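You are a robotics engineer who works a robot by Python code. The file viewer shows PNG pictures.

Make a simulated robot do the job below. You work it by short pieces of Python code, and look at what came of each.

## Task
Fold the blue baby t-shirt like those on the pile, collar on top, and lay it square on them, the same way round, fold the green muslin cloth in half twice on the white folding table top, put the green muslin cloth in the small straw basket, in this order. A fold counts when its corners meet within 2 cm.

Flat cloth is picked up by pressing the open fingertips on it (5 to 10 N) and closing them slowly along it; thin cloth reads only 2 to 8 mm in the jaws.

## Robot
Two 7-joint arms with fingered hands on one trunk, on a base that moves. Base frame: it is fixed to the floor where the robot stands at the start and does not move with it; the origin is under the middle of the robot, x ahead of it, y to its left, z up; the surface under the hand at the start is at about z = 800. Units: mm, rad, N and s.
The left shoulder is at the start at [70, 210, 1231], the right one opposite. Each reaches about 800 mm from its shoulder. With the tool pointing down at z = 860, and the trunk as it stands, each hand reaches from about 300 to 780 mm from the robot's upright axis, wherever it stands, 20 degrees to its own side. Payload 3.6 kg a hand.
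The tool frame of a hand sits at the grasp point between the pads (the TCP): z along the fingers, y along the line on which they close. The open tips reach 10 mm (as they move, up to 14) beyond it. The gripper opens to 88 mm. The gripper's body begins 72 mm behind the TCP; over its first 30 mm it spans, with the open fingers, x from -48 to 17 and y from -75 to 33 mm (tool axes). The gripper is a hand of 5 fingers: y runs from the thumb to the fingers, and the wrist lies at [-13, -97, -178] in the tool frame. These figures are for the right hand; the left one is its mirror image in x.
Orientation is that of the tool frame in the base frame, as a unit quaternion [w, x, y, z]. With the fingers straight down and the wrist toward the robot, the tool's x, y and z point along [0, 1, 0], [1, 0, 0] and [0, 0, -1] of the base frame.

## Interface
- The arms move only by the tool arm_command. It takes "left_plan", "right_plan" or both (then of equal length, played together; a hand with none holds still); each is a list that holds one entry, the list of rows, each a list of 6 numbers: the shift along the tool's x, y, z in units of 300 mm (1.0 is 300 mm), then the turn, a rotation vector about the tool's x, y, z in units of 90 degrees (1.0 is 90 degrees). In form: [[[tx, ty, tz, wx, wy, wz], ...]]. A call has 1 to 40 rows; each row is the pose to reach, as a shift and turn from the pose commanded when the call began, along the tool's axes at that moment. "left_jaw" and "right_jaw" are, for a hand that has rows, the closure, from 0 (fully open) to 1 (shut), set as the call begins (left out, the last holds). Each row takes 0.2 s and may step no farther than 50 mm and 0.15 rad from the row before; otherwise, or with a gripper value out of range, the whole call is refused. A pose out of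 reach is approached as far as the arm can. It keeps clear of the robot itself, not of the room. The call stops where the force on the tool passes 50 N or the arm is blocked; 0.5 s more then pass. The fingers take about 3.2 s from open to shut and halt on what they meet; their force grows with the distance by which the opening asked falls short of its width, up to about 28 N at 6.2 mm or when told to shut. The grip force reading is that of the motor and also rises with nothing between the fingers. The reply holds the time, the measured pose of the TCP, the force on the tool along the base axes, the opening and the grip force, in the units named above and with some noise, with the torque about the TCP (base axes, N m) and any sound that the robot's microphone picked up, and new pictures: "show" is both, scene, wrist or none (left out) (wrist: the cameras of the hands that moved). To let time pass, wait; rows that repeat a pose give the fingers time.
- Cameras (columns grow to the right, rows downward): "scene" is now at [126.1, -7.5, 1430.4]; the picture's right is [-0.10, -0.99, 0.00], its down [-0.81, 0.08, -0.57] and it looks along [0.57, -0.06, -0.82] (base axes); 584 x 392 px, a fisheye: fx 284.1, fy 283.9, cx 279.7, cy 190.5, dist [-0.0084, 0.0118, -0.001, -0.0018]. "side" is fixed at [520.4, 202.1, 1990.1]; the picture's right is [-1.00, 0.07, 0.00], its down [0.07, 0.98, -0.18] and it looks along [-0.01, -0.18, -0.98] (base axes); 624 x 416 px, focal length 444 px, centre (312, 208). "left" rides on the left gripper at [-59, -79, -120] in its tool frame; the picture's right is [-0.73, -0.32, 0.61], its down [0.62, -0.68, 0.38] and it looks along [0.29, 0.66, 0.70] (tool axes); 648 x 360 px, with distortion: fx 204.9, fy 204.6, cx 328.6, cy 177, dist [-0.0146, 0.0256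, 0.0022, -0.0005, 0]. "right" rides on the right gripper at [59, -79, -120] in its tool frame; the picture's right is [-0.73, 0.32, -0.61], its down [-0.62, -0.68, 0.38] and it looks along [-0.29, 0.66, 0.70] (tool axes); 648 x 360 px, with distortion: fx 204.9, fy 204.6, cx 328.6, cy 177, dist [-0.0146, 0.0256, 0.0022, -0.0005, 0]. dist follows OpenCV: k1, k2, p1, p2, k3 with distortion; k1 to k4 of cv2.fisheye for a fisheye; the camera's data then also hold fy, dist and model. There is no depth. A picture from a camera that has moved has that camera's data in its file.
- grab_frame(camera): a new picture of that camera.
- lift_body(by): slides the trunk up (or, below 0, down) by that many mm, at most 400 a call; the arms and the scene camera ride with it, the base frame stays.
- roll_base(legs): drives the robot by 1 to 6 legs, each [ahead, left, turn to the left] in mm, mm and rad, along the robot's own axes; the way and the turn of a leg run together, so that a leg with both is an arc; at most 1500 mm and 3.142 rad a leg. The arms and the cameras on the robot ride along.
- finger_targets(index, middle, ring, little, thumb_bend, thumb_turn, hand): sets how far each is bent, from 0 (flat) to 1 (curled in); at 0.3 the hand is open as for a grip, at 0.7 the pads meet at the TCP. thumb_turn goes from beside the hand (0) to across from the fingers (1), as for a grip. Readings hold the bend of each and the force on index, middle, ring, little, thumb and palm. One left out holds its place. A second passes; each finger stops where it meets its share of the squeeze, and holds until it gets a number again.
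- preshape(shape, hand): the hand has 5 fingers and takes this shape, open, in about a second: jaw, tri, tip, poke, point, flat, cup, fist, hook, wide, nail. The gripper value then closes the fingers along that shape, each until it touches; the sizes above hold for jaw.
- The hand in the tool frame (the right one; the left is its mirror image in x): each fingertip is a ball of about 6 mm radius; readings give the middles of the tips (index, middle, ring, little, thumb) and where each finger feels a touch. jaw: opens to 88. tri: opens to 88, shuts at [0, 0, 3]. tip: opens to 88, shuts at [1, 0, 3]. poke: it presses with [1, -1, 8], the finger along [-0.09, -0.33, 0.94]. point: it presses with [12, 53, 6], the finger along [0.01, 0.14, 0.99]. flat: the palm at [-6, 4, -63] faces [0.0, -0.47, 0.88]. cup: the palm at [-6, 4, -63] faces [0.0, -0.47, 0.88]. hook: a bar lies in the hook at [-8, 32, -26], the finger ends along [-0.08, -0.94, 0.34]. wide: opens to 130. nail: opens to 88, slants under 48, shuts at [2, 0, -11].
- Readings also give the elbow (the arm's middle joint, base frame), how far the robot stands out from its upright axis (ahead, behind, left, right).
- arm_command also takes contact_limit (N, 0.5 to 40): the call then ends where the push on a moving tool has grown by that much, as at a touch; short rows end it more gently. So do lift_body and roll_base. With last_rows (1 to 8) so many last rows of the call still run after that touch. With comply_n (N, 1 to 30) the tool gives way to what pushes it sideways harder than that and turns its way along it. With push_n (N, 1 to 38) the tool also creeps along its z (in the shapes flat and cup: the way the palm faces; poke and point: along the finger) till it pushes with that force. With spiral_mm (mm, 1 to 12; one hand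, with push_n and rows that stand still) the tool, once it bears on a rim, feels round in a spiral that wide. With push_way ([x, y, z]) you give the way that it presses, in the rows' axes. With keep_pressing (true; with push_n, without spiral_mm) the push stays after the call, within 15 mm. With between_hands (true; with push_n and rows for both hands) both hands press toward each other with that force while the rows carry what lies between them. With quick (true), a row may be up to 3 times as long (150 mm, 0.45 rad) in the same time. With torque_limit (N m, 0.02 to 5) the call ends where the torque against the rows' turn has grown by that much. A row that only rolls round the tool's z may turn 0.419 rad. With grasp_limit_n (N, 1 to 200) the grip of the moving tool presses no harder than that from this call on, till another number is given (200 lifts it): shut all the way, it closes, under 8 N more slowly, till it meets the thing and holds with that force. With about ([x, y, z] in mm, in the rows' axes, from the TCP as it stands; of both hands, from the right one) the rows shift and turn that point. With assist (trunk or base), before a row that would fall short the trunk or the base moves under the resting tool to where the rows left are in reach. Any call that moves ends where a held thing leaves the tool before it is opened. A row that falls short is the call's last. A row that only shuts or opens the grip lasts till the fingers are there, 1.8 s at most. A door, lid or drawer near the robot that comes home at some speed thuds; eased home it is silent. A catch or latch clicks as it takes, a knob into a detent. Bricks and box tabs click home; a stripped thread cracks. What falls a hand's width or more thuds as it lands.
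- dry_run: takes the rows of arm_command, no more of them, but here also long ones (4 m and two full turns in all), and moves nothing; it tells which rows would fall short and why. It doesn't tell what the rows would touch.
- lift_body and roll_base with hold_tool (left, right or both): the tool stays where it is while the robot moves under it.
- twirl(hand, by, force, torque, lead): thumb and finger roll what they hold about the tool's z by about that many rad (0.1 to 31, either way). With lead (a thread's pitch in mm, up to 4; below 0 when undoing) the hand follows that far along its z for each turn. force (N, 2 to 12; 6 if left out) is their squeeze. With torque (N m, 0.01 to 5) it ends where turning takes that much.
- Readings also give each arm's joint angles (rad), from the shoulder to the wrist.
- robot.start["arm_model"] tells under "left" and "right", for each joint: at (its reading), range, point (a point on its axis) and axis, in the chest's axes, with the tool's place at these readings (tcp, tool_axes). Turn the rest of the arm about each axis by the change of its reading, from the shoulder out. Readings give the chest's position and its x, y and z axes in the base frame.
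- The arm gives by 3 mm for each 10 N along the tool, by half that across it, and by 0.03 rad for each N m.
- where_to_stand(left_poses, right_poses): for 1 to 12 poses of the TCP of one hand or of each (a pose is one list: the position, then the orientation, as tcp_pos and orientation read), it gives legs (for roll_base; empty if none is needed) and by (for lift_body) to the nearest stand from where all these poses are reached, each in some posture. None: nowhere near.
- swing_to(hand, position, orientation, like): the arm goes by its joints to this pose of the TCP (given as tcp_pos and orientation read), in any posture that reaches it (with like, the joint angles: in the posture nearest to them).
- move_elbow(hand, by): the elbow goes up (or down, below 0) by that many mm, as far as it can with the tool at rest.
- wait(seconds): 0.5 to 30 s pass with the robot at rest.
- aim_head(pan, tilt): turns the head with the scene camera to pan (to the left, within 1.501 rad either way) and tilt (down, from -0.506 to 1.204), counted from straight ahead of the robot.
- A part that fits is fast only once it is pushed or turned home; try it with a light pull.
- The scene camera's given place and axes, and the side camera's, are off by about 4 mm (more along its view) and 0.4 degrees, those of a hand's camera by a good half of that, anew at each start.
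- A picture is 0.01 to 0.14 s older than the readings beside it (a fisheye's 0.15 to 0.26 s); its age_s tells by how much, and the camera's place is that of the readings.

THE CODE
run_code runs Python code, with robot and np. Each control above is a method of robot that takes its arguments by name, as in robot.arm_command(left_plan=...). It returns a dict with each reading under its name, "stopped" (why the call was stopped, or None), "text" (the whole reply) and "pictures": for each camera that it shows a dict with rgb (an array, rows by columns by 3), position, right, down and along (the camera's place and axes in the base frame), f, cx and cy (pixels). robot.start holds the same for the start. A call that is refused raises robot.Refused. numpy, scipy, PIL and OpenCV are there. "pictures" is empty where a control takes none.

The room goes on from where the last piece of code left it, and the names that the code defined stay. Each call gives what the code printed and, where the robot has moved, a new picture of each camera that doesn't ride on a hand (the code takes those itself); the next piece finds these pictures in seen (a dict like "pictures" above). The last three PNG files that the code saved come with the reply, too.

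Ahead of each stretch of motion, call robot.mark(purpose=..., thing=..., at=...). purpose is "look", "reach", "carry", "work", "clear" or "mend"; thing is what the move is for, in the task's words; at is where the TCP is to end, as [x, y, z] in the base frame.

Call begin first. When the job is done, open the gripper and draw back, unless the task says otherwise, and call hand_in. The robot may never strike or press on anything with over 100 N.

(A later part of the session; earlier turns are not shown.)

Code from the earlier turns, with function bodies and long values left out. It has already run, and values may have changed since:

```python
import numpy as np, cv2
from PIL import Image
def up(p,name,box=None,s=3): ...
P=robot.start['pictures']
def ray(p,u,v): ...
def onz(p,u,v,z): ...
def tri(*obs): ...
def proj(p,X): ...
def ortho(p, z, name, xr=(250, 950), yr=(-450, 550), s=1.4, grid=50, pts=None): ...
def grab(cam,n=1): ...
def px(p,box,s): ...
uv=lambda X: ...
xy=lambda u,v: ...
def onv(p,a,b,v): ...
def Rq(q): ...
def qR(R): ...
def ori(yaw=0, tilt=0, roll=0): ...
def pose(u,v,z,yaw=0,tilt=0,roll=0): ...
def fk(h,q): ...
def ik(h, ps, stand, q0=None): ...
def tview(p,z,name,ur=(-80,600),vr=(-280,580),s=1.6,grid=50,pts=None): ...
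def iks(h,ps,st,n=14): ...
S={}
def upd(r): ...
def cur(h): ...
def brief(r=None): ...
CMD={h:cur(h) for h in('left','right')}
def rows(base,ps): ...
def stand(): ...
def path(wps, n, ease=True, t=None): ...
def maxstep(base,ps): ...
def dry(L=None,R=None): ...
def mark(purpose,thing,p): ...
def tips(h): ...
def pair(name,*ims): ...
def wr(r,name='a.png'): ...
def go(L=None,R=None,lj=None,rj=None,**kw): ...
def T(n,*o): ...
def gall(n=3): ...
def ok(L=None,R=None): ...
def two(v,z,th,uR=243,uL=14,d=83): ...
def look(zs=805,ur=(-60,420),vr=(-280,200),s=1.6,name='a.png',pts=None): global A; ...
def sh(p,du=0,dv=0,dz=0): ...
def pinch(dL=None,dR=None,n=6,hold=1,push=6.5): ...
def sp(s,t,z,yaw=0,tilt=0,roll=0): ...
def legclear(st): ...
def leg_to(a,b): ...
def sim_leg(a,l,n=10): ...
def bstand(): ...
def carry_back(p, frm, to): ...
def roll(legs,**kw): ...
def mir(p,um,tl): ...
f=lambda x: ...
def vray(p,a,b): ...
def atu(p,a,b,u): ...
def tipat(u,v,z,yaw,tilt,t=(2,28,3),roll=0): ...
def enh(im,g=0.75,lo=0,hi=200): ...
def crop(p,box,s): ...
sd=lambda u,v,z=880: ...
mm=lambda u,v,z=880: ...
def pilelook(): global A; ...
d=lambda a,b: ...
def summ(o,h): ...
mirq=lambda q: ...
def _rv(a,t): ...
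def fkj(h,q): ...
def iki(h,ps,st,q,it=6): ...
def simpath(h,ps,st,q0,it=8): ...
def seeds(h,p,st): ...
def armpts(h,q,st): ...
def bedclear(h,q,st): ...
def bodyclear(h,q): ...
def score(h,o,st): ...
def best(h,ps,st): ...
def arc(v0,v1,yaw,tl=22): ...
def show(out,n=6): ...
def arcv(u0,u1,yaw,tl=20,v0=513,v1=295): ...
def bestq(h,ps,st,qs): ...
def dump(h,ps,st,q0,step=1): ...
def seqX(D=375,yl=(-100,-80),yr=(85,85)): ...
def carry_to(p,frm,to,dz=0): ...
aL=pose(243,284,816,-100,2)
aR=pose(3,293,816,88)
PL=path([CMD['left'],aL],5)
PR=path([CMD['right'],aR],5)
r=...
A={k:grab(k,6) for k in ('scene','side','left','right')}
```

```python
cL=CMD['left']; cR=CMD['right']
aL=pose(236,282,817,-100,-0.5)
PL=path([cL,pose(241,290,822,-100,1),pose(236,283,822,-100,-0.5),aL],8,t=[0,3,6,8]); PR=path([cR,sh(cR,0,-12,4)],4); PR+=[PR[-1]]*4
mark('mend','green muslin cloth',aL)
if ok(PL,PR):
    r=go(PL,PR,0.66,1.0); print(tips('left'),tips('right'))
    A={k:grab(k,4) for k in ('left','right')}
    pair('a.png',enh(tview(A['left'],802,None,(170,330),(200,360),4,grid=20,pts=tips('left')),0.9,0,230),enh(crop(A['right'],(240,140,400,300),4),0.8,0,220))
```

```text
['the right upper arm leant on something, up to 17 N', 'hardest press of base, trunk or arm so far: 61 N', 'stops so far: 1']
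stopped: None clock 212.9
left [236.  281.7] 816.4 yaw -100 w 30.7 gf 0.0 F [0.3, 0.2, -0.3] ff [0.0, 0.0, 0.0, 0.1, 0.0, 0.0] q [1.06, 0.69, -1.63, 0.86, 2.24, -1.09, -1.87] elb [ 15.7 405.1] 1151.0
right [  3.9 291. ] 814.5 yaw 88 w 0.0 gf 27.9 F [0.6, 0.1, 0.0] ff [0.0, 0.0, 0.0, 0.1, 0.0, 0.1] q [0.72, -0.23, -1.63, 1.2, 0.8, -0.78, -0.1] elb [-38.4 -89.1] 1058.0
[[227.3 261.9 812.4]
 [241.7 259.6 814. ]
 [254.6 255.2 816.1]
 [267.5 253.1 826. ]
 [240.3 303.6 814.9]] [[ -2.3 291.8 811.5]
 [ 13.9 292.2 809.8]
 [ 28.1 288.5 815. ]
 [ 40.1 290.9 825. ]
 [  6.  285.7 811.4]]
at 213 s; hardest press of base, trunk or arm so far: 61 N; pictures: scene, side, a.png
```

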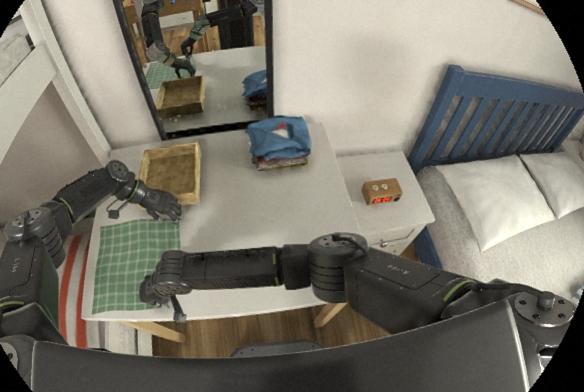

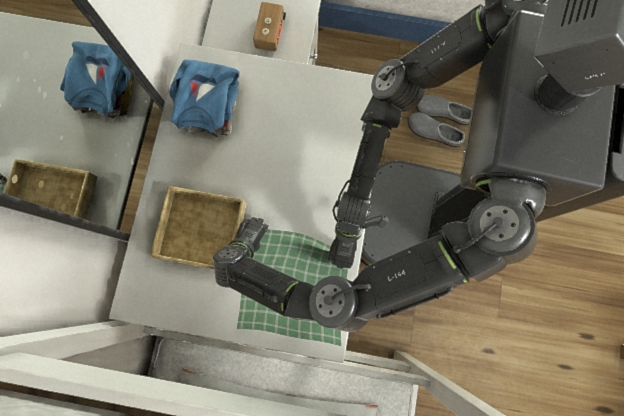

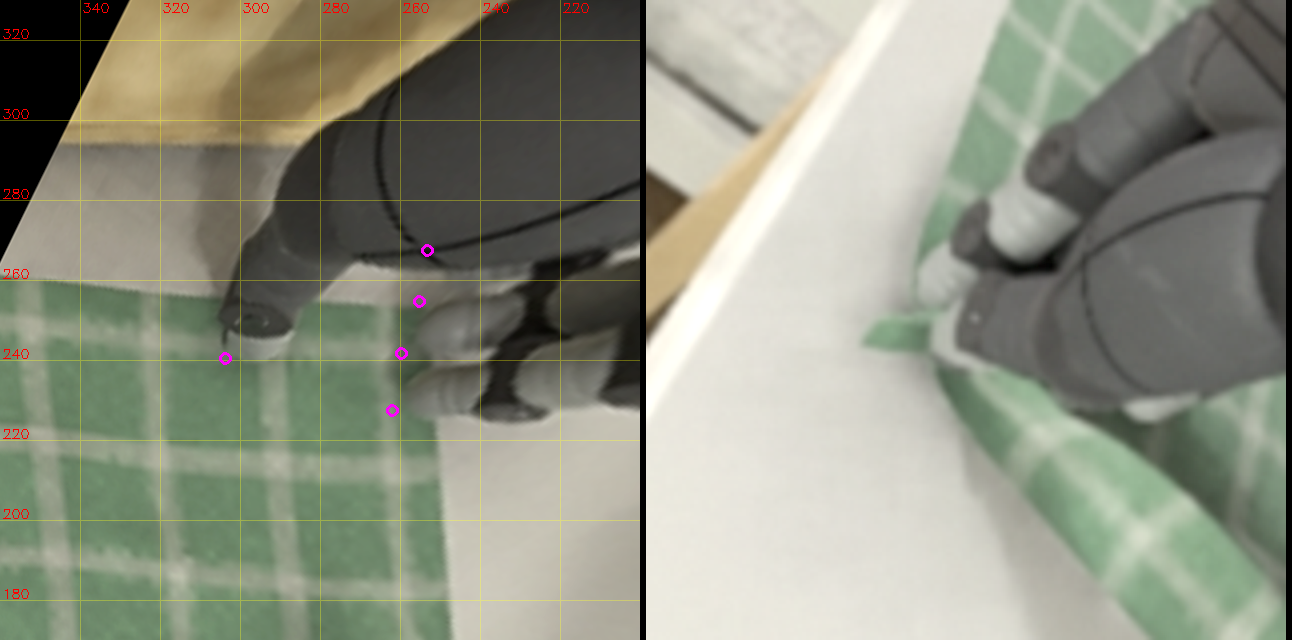

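```python
aL=pose(238,279,814.5,-100,-0.5)
PL=path([CMD['left'],aL],2,ease=False)+[aL]*3
r=go(PL,None,0.66,push_n=7); print(tips('left'),S.get('left_touch'))
if S['left_force'][2]>4.5:
    r=pinch((1,9,0),None,push=7); print(tips('left'))
A={k:grab(k,4) for k in ('left','right')}
pair('a.png',enh(crop(A['left'],(260,120,420,280),5),0.7,0,190))
```

```text
left off the last row by 4.4
['hardest press of base, trunk or arm so far: 61 N', 'stops so far: 1']
stopped: None clock 214.3
left [237.7 278.5] 810.1 yaw -100 w 30.6 gf 0.0 F [-0.3, 1.5, 8.9] ff [0.0, 0.0, 0.1, 0.1, 0.0, 0.0] q [1.04, 0.66, -1.62, 0.8, 2.25, -1.1, -1.9] elb [ 18.1 395.4] 1145.0
right [  3.5 290.7] 814.2 yaw 88 w 0.0 gf 28.2 F [0.5, 0.3, -0.1] ff [0.0, 0.0, 0.1, 0.0, 0.0, 0.0] q [0.72, -0.23, -1.63, 1.19, 0.81, -0.77, -0.1] elb [-38.4 -89.1] 1058.0
[[229.9 258.6 806.7]
 [243.  257.7 806.9]
 [256.3 252.  809.8]
 [269.2 250.  819.7]
 [241.7 300.6 807. ]] [None, None, None, [49.0, 11.4, -38.4], None]
['hardest press of base, trunk or arm so far: 61 N', 'stops so far: 1']
stopped: None clock 216.4
left [239.  286.5] 811.4 yaw -100 w 0.0 gf 25.2 F [-0.6, -1.7, 8.4] ff [0.0, 0.0, 0.1, 0.0, 0.0, 0.0] q [1.04, 0.66, -1.61, 0.78, 2.25, -1.12, -1.92] elb [ 17.9 396.3] 1145.0
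right [  3.4 290.3] 814.4 yaw 88 w 0.0 gf 27.9 F [0.8, 0.2, -0.2] ff [0.0, 0.0, 0.1, 0.1, 0.0, 0.0] q [0.72, -0.23, -1.63, 1.19, 0.81, -0.77, -0.1] elb [-38.4 -89.1] 1058.0
[[233.4 283.9 807. ]
 [248.9 283.4 807. ]
 [261.9 284.6 810.6]
 [274.  280.4 821.8]
 [241.3 293.5 808.1]]
at 217 s; hardest press of base, trunk or arm so far: 61 N; pictures: scene, side, a.png
```

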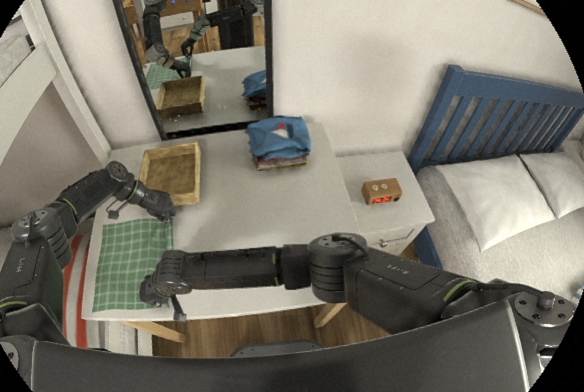

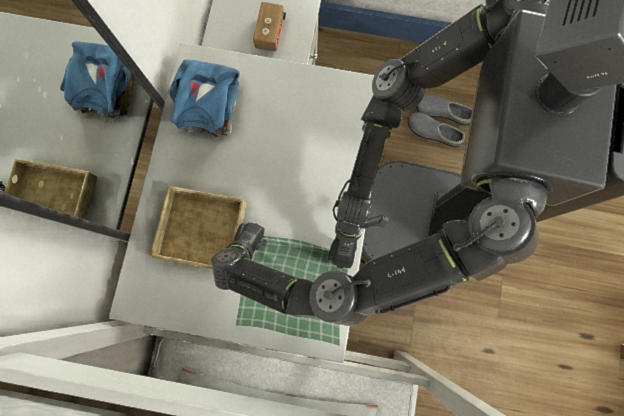

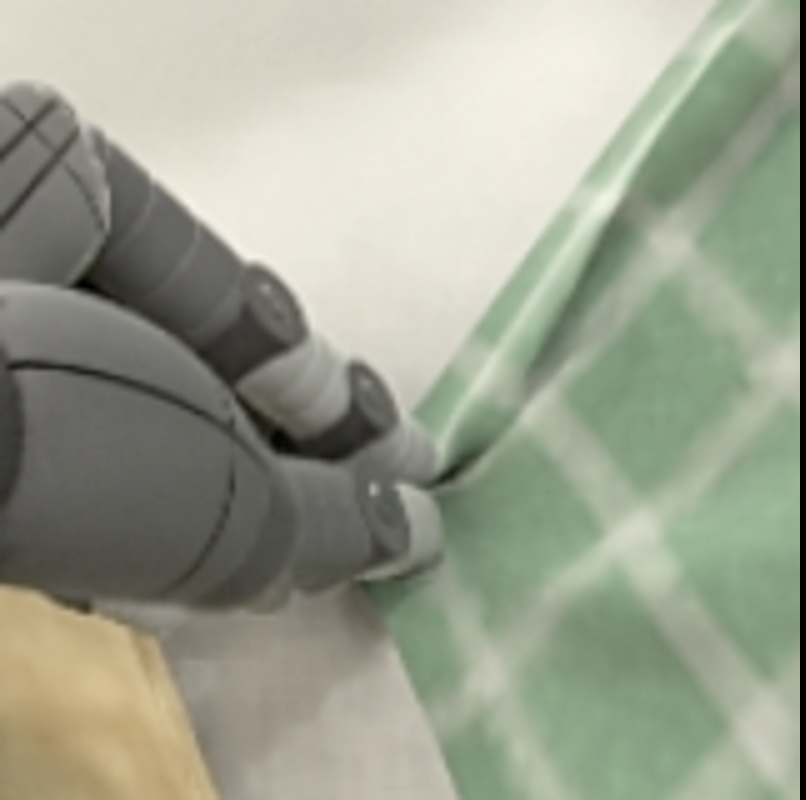

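```python
st=(*bstand(),float(S['chest position'][2]))
eL=pose(249,-77,832,-82); eR=pose(13,-74,832,86)
FL=path([CMD['left'],pose(239,255,826,-100),pose(241,150,832,-96),eL],20); FR=path([CMD['right'],pose(3.4,258,826,88),pose(5.4,153,832,88),eR],20)
for h,F_ in (('left',FL),('right',FR)):
    o=simpath(h,F_,st,S[h+'_joint angles']); print(summ(o,h),np.round(score(h,o,st),2),np.round(o[-1][0],2))
if ok(FL,FR):
    mark('work','green muslin cloth',eL)
    r=go(FL[:5],FR[:5],1,1)
    wr(None,'a.png')
```

```text
err 0 marg 0.30(j6) elb v 199..398 z 1146..1155 u 19..65 [  0.27 106.07 144.04] [ 1.14 -0.01 -1.82  0.72  2.04 -0.62 -0.97]
err 0 marg 0.21(j2) elb v -409..-98 z 1054..1141 u -91..-25 [  0.21 379.16  71.69] [ 0.87  0.92 -1.71  2.01  1.16 -0.57 -0.49]
left off the last row by 4.2
['hardest press of base, trunk or arm so far: 61 N', 'stops so far: 1']
stopped: None clock 219.1
left [239.3 219.3] 825.6 yaw -99 w 0.0 gf 2.5 F [0.7, 0.5, -0.8] ff [0.1, 0.1, 0.0, 0.1, 0.0, 0.0] q [1.07, 0.65, -1.62, 1.0, 2.15, -1.0, -1.67] elb [ 23.7 393.7] 1152.0
right [  2.7 220.7] 828.5 yaw 88 w 0.0 gf 27.9 F [0.8, 0.6, 0.6] ff [0.0, 0.0, 0.0, 0.1, 0.0, 0.0] q [0.74, 0.02, -1.62, 1.53, 0.76, -0.85, -0.03] elb [ -27.7 -164.7] 1051.0
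at 219 s; hardest press of base, trunk or arm so far: 61 N; pictures: scene, side, a.png
```

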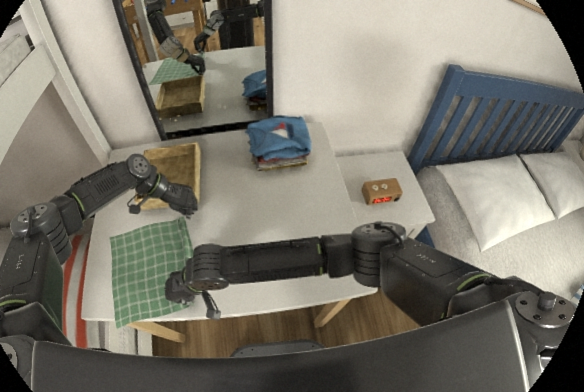

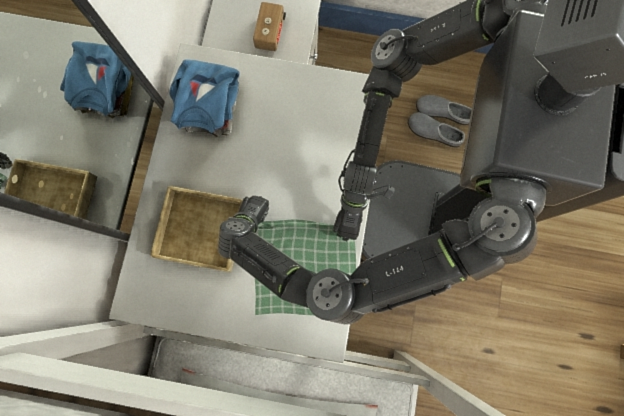

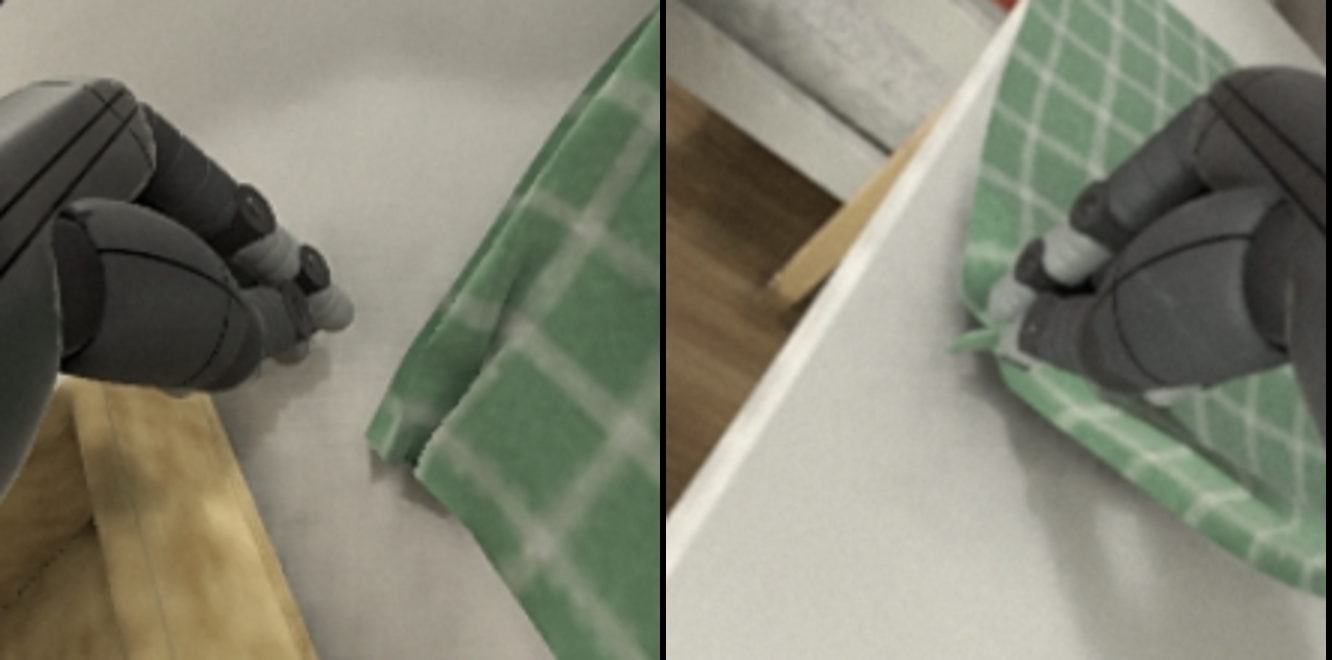

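```python
print(S['left_fingertips'],S['left_bend'],S['right_fingertips'],S['right_bend'])
A={k:grab(k,6) for k in ('scene','side','left','right')}
ur=(-100,330); vr=(150,550)
pair('a.png',enh(tview(A['scene'],802,None,ur,vr,2),0.9,0,230),enh(tview(A['side'],802,None,ur,vr,2),0.9,0,230))
pair('b.png',enh(tview(A['left'],804,None,(140,300),(180,340),4,grid=20),0.9,0,230),enh(crop(A['left'],(300,100,520,320),3),0.7,0,190))
```

```text
[[-5.9, -0.3, 3.4], [10.0, 1.1, 3.0], [23.1, 1.9, 1.0], [36.1, 4.2, -10.6], [1.7, 5.0, -1.2]] [0.71, 0.71, 0.71, 0.71, 0.7, 1.0] [[6.3, 0.6, 3.0], [-9.9, 1.6, 4.7], [-24.2, -1.6, -0.5], [-36.1, 1.2, -10.6], [-2.2, -5.2, 3.1]] [0.7, 0.71, 0.72, 0.72, 0.7, 1.0]
at 220 s; hardest press of base, trunk or arm so far: 61 N; pictures: a.png, b.png
```

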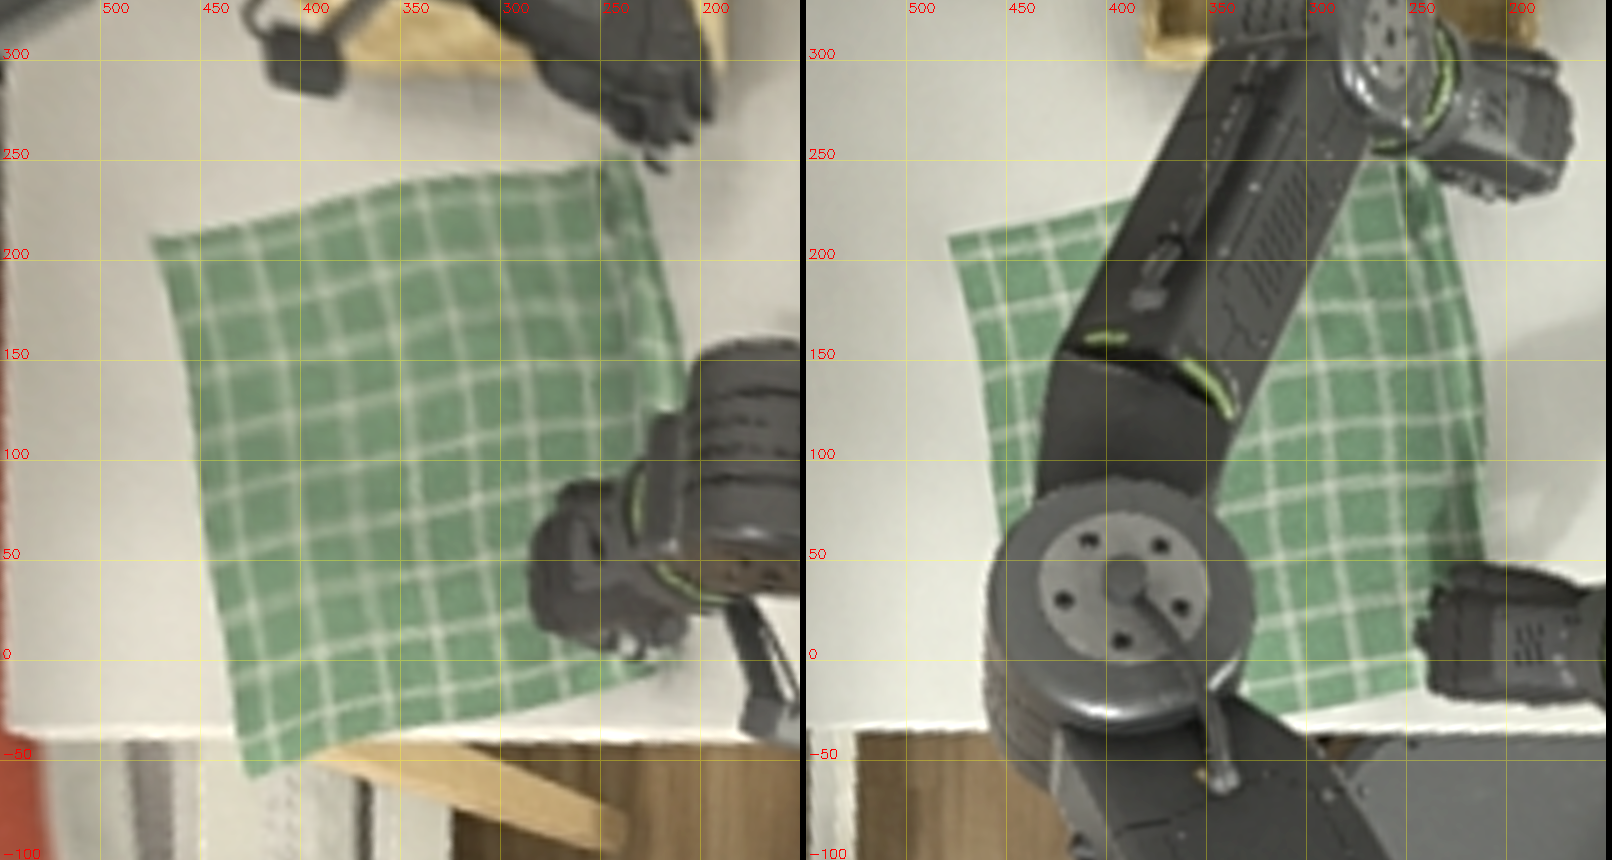

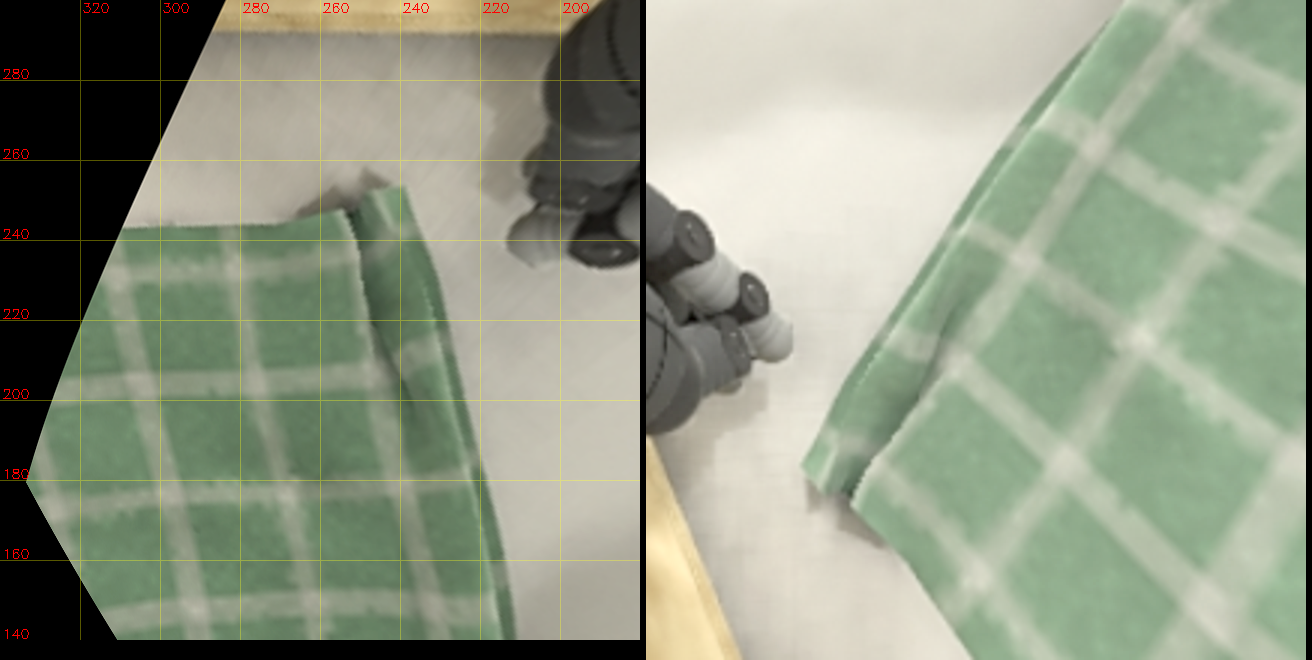

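```python
cL=CMD['left']; aL=pose(233,244,814,-86,0)
PL=path([cL,pose(235,238,834,-90),pose(233,244,826,-86),aL],8,t=[0,4,6,8])
mark('mend','green muslin cloth',aL)
if ok(PL):
    r=go(PL,None,0.70); print(tips('left'))
    A={k:grab(k,4) for k in ('left',)}
    pair('a.png',enh(crop(A['left'],(260,120,420,280),5),0.7,0,190))
```

```text
left off the last row by 3.8
['hardest press of base, trunk or arm so far: 61 N', 'stops so far: 1']
stopped: None clock 221.7
left [232.9 245.4] 810.5 yaw -86 w 27.0 gf 0.3 F [0.0, 0.3, 0.4] ff [0.7, 0.0, 0.0, 0.0, 0.0, 0.1] q [1.02, 0.75, -1.63, 1.08, 2.18, -0.83, -1.55] elb [  3.8 419.6] 1150.0
right [  2.9 220.3] 828.4 yaw 88 w 0.0 gf 27.9 F [0.8, 0.6, 0.6] ff [0.1, 0.1, 0.0, 0.1, 0.1, 0.1] q [0.74, 0.02, -1.62, 1.53, 0.76, -0.85, -0.04] elb [ -27.4 -165.7] 1051.0
[[228.7 226.5 805.9]
 [245.5 227.  807.8]
 [257.3 228.5 808.9]
 [270.2 227.3 820.2]
 [232.1 265.4 808.6]]
at 222 s; hardest press of base, trunk or arm so far: 61 N; pictures: scene, side, a.png
```

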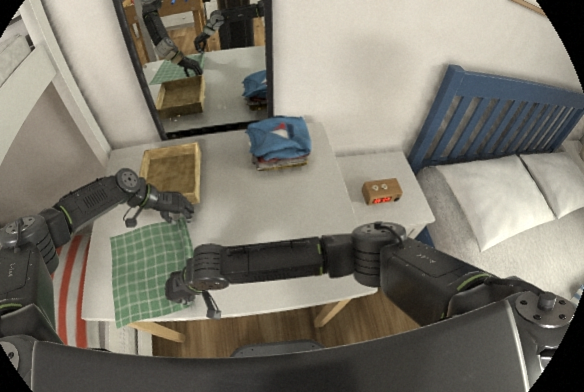

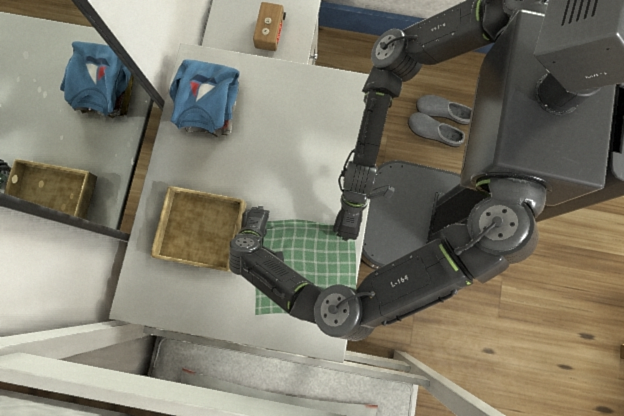

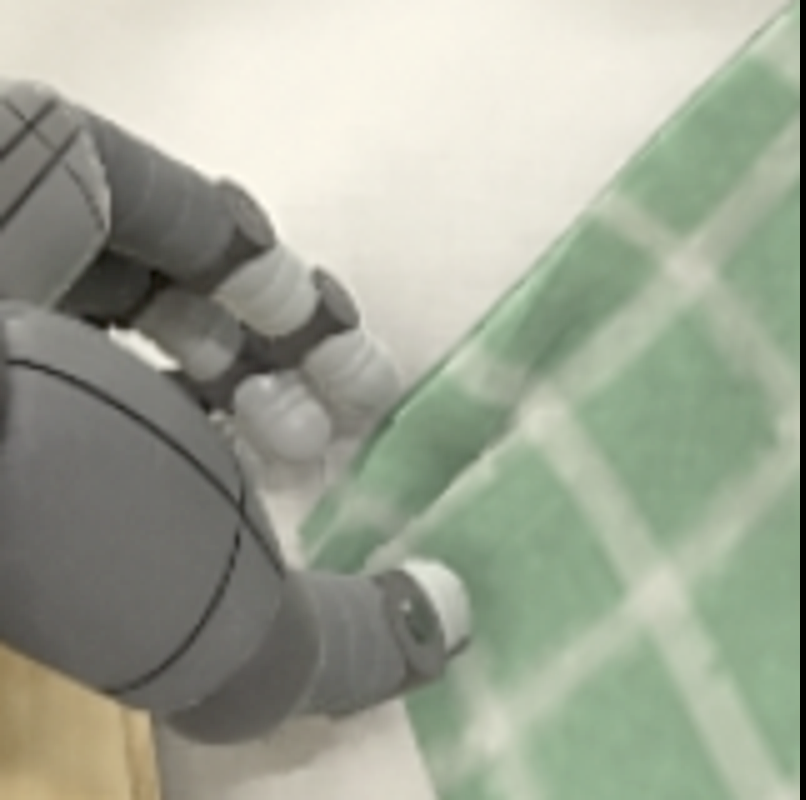

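```python
cL=CMD['left']
r=go([sh(cL,0,1,0.3)]*8,None,1.0,grasp_limit_n=10); print(tips('left'),S['left_fingertips'])
A={k:grab(k,4) for k in ('left',)}
pair('a.png',enh(crop(A['left'],(260,120,420,280),5),0.7,0,190))
```

```text
left off the last row by 3.0
['hardest press of base, trunk or arm so far: 61 N', 'stops so far: 1']
stopped: None clock 223.7
left [233.  246.6] 811.7 yaw -86 w 0.0 gf 9.8 F [0.3, 1.1, 3.1] ff [0.1, 0.0, 0.0, 0.0, 0.0, 0.1] q [1.03, 0.75, -1.63, 1.08, 2.18, -0.83, -1.55] elb [  3.5 420.6] 1151.0
right [  2.7 220.4] 828.5 yaw 88 w 0.0 gf 27.8 F [1.3, 0.5, 0.8] ff [0.0, 0.0, 0.1, 0.0, 0.0, 0.0] q [0.74, 0.02, -1.62, 1.53, 0.76, -0.84, -0.04] elb [ -27.7 -164.7] 1051.0
[[226.5 242.8 808.2]
 [243.2 244.5 806.9]
 [256.7 250.9 810.5]
 [268.4 249.  821.8]
 [233.3 253.8 807.4]] [[-6.7, 3.3, 3.5], [10.0, 2.9, 4.8], [24.0, -2.5, 1.2], [35.5, 0.2, -10.2], [0.9, -7.1, 4.3]]
at 224 s; hardest press of base, trunk or arm so far: 61 N; pictures: scene, side, a.png
```

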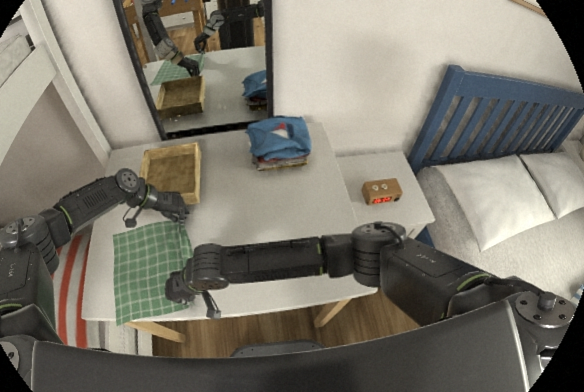

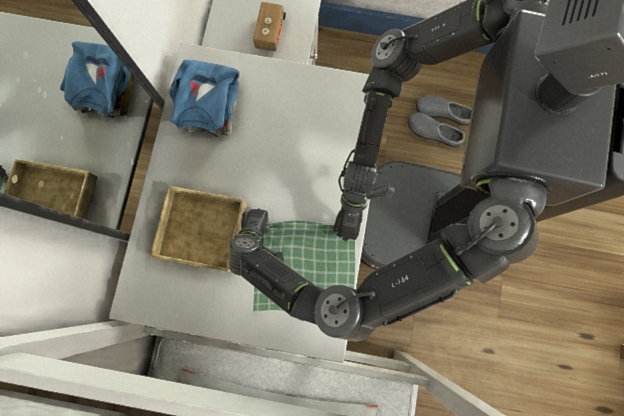

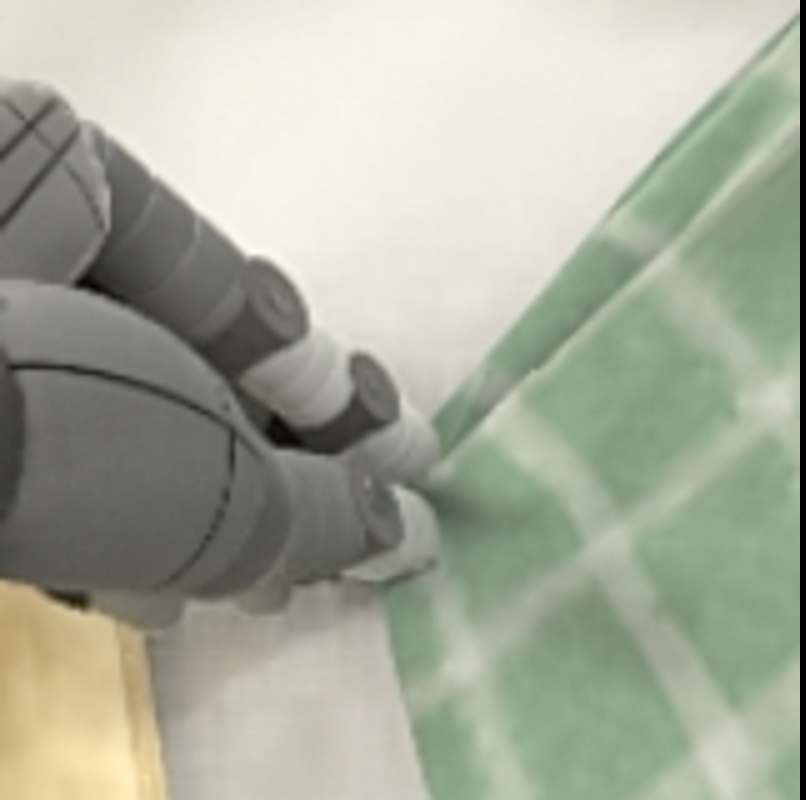

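```python
eL=pose(248,-78,833,-82); eR=pose(16,-74,830,86)
FL=path([CMD['left'],pose(234,225,828,-87),pose(240,160,833,-88),eL],18,t=[0,3,6.5,18]); FR=path([CMD['right'],pose(3.5,208,828,88),pose(8,162,830,88),eR],18,t=[0,3,6.5,18])
if ok(FL,FR):
    mark('work','green muslin cloth',eL)
    r=go(FL[:6],FR[:6],1,1,grasp_limit_n=10); print(S['left_fingertips'],S['right_fingertips'])
    wr(None,'a.png')
```

```text
left off the last row by 4.4
['hardest press of base, trunk or arm so far: 61 N', 'stops so far: 1']
stopped: None clock 225.6
left [237.4 187.7] 828.0 yaw -87 w 0.0 gf 10.1 F [0.4, 0.2, -0.5] ff [0.0, 0.1, 0.0, 0.0, 0.0, 0.0] q [1.1, 0.68, -1.7, 1.16, 2.13, -0.77, -1.4] elb [ 22.7 401.7] 1159.0
right [  5.5 181.5] 828.8 yaw 88 w 0.0 gf 10.5 F [0.4, 0.7, 0.4] ff [0.0, 0.0, 0.1, 0.0, 0.1, 0.0] q [0.75, 0.15, -1.61, 1.65, 0.77, -0.84, -0.04] elb [ -27.1 -203.8] 1052.0
[[-7.0, 3.0, 4.0], [8.6, 4.4, 4.8], [24.0, -2.5, 1.2], [35.5, 0.2, -10.2], [0.3, -6.6, 3.8]] [[8.5, -1.7, 2.2], [-10.4, 2.4, 4.1], [-24.2, -1.6, -0.5], [-36.1, 1.2, -10.6], [-1.4, -2.9, 2.3]]
at 226 s; hardest press of base, trunk or arm so far: 61 N; pictures: scene, side, a.png
```

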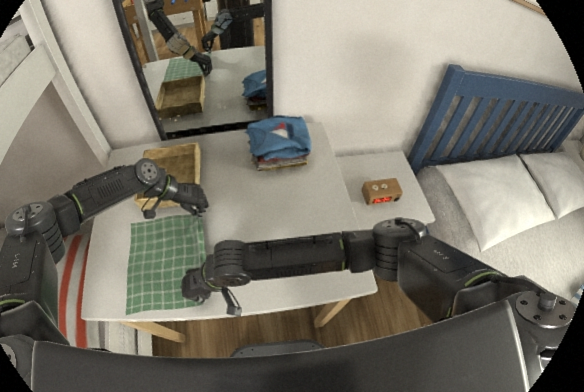

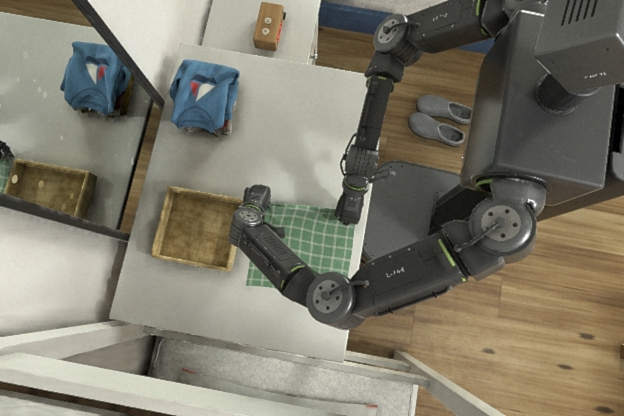

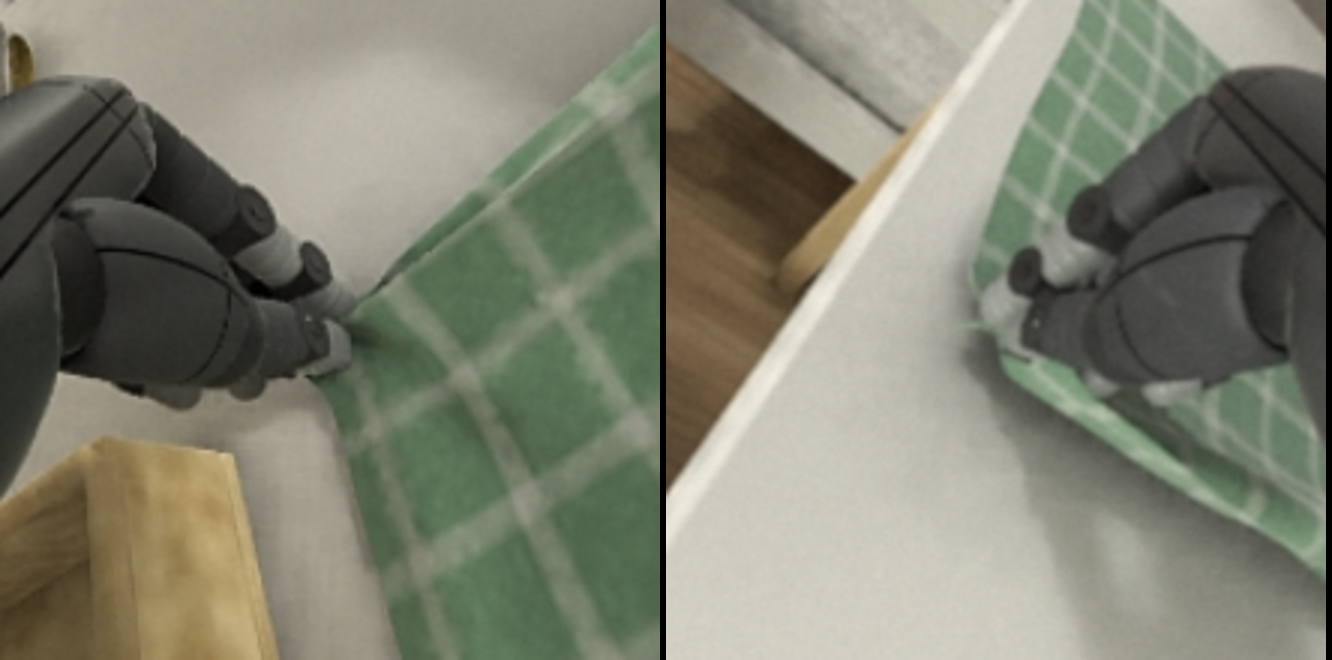

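```python
r=go(FL[6:],FR[6:],1,1); print(S['left_fingertips'],S['right_fingertips'])
wr(None,'a.png')
A={k:grab(k,6) for k in ('scene','side')}
ur=(-60,330); vr=(-150,240)
pair('b.png',enh(tview(A['scene'],802,None,ur,vr,2),0.9,0,230),enh(tview(A['side'],802,None,ur,vr,2),0.9,0,230))
```

```text
left off the last row by 6.2
['hardest press of base, trunk or arm so far: 61 N', 'stops so far: 1']
stopped: None clock 232.8
left [248.  -77.4] 826.8 yaw -82 w 0.0 gf 9.9 F [-0.7, 0.5, -0.2] ff [0.0, 0.0, 0.0, 0.1, 0.0, 0.1] q [1.13, 0.01, -1.8, 0.77, 1.97, -0.6, -0.92] elb [ 60.1 203.8] 1142.0
right [ 15.6 -74.8] 828.5 yaw 86 w 0.0 gf 10.7 F [0.9, 0.1, 0.0] ff [0.0, 0.0, 0.1, 0.0, 0.0, 0.0] q [0.85, 0.91, -1.69, 2.0, 1.13, -0.58, -0.48] elb [ -90.8 -409.5] 1137.0
[[-7.0, 3.0, 4.0], [8.6, 4.4, 4.8], [24.0, -2.5, 1.2], [35.5, 0.2, -10.2], [0.3, -6.6, 3.8]] [[7.7, -1.5, 1.7], [-10.4, 2.4, 4.1], [-24.2, -1.6, -0.5], [-36.1, 1.2, -10.6], [-1.8, -3.0, 3.5]]
at 233 s; hardest press of base, trunk or arm so far: 61 N; pictures: scene, side, a.png, b.png
```

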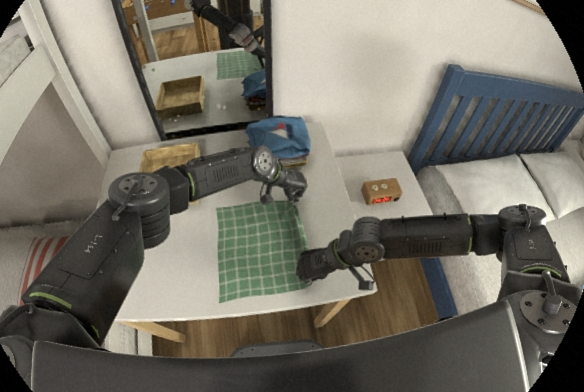

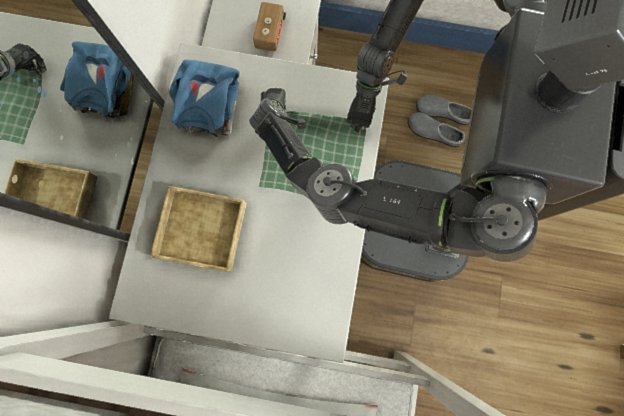

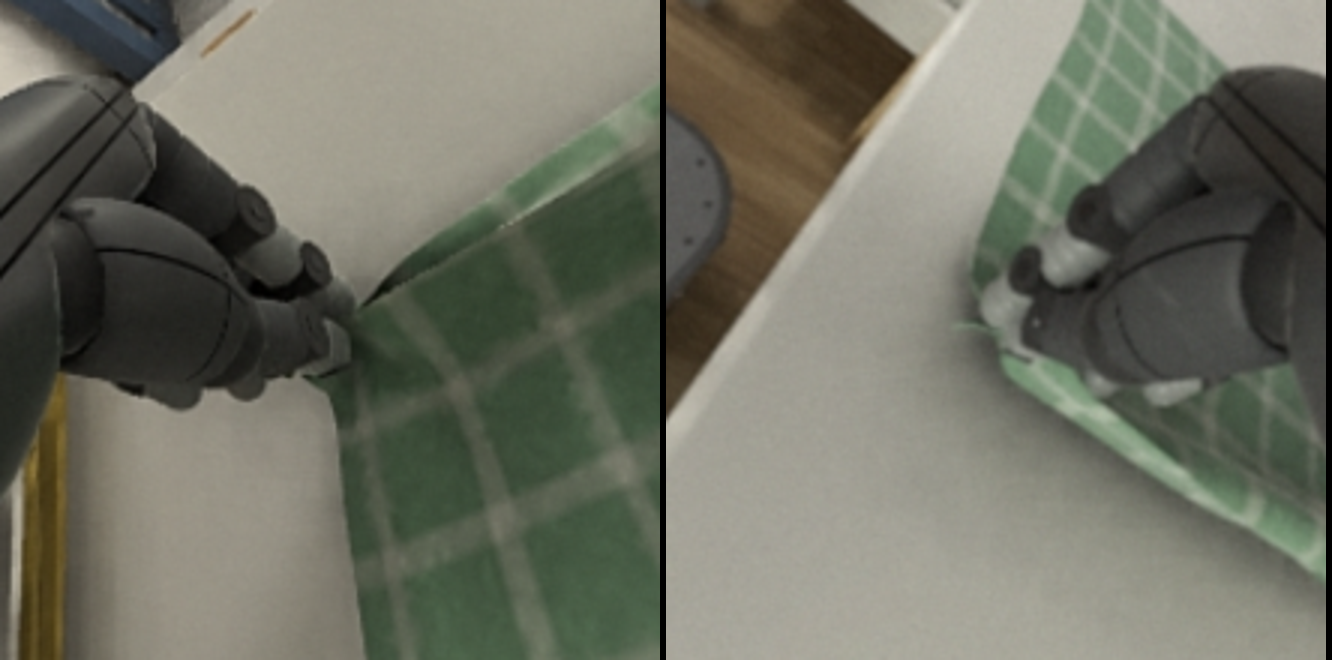

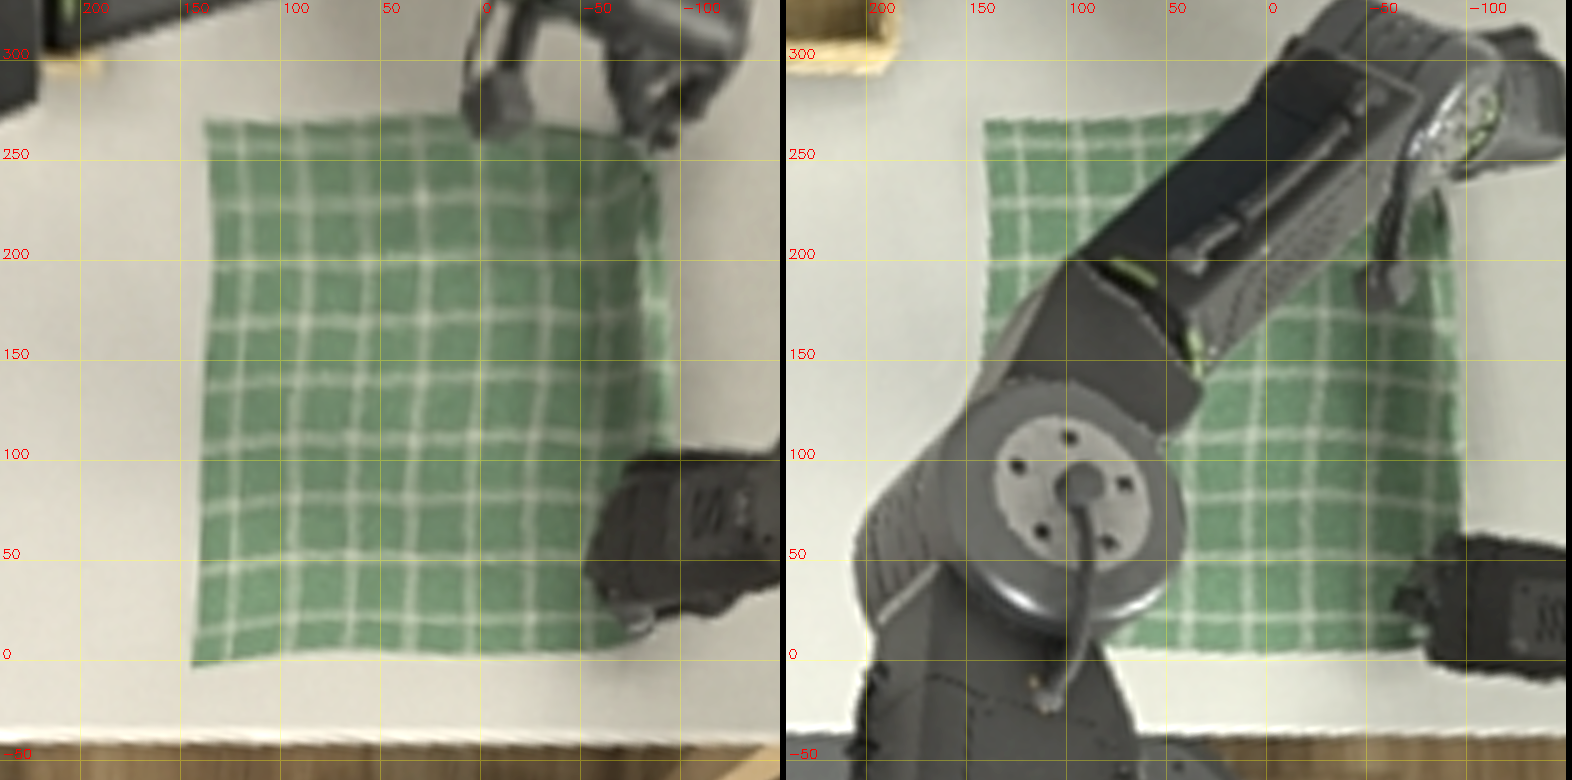

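```python
st=(*bstand(),float(S['chest position'][2]))
FL=path([CMD['left'],pose(248.5,-48,866,-83,3),pose(249,4,895,-84,9),pose(250,56,872,-85,15),pose(250.5,88,832,-85,19)],12)
FR=path([CMD['right'],pose(15.5,-44,866,87,-2),pose(15,9,895,88,-7),pose(15,62,872,89,-12),pose(15,95,832,90,-15)],12)
for h,F_ in (('left',FL),('right',FR)):
    o=simpath(h,F_,st,S[h+'_joint angles']); print(summ(o,h),np.round(score(h,o,st),2),np.round(o[-1][0],2))
def mlook(ur=(-60,330),vr=(-100,240),s_=2.2,z=803):
    global A
    A={k:grab(k,6) for k in ('scene','side','left','right')}
    pair('a.png',enh(crop(A['left'],(230,90,490,350),3),0.75,0,200),enh(crop(A['right'],(160,70,420,330),3),0.85,0,220))
    pair('b.png',enh(tview(A['scene'],z,None,ur,vr,s_),0.9,0,230),enh(tview(A['side'],z,None,ur,vr,s_),0.9,0,230))
if ok(FL,FR):
    mark('work','green muslin cloth',FL[-1])
    r=go(FL,FR,1,1); print(S['left_fingertips'],S['right_fingertips']); mlook()
```

```text
err 0 marg 0.43(j2) elb v 211..357 z 1105..1169 u 17..70 [  0.33 150.46 147.07] [ 0.89  0.48 -1.38  0.94  2.31 -0.81 -1.65]
err 0 marg 0.35(j6) elb v -407..-238 z 1088..1140 u -88..-2 [  0.35 496.57 134.98] [ 0.9   0.26 -1.7   1.76  0.89 -1.05 -0.03]
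['hardest press of base, trunk or arm so far: 61 N', 'stops so far: 1']
stopped: None clock 240.0
left [250.7  90.1] 833.5 yaw -85 w 0.0 gf 10.3 F [-2.0, 0.5, -0.2] ff [0.0, 0.0, 0.1, 0.0, 0.0, 0.0] q [0.91, 0.51, -1.4, 0.99, 2.32, -0.8, -1.64] elb [ 17.7 356.1] 1108.0
right [14.2 96.1] 830.7 yaw 90 w 0.0 gf 9.8 F [1.8, -0.1, 0.7] ff [0.0, 0.1, 0.0, 0.0, 0.0, 0.0] q [0.9, 0.26, -1.7, 1.77, 0.87, -1.05, -0.02] elb [  -2.8 -238.9] 1085.0
[[-7.0, 3.0, 4.0], [8.6, 4.4, 4.8], [24.0, -2.5, 1.2], [35.5, 0.2, -10.2], [0.3, -6.6, 3.8]] [[7.7, -1.5, 1.7], [-10.4, 2.4, 4.1], [-24.2, -1.6, -0.5], [-36.1, 1.2, -10.6], [-1.8, -3.0, 3.5]]
at 240 s; hardest press of base, trunk or arm so far: 61 N; pictures: scene, side, a.png, b.png
```

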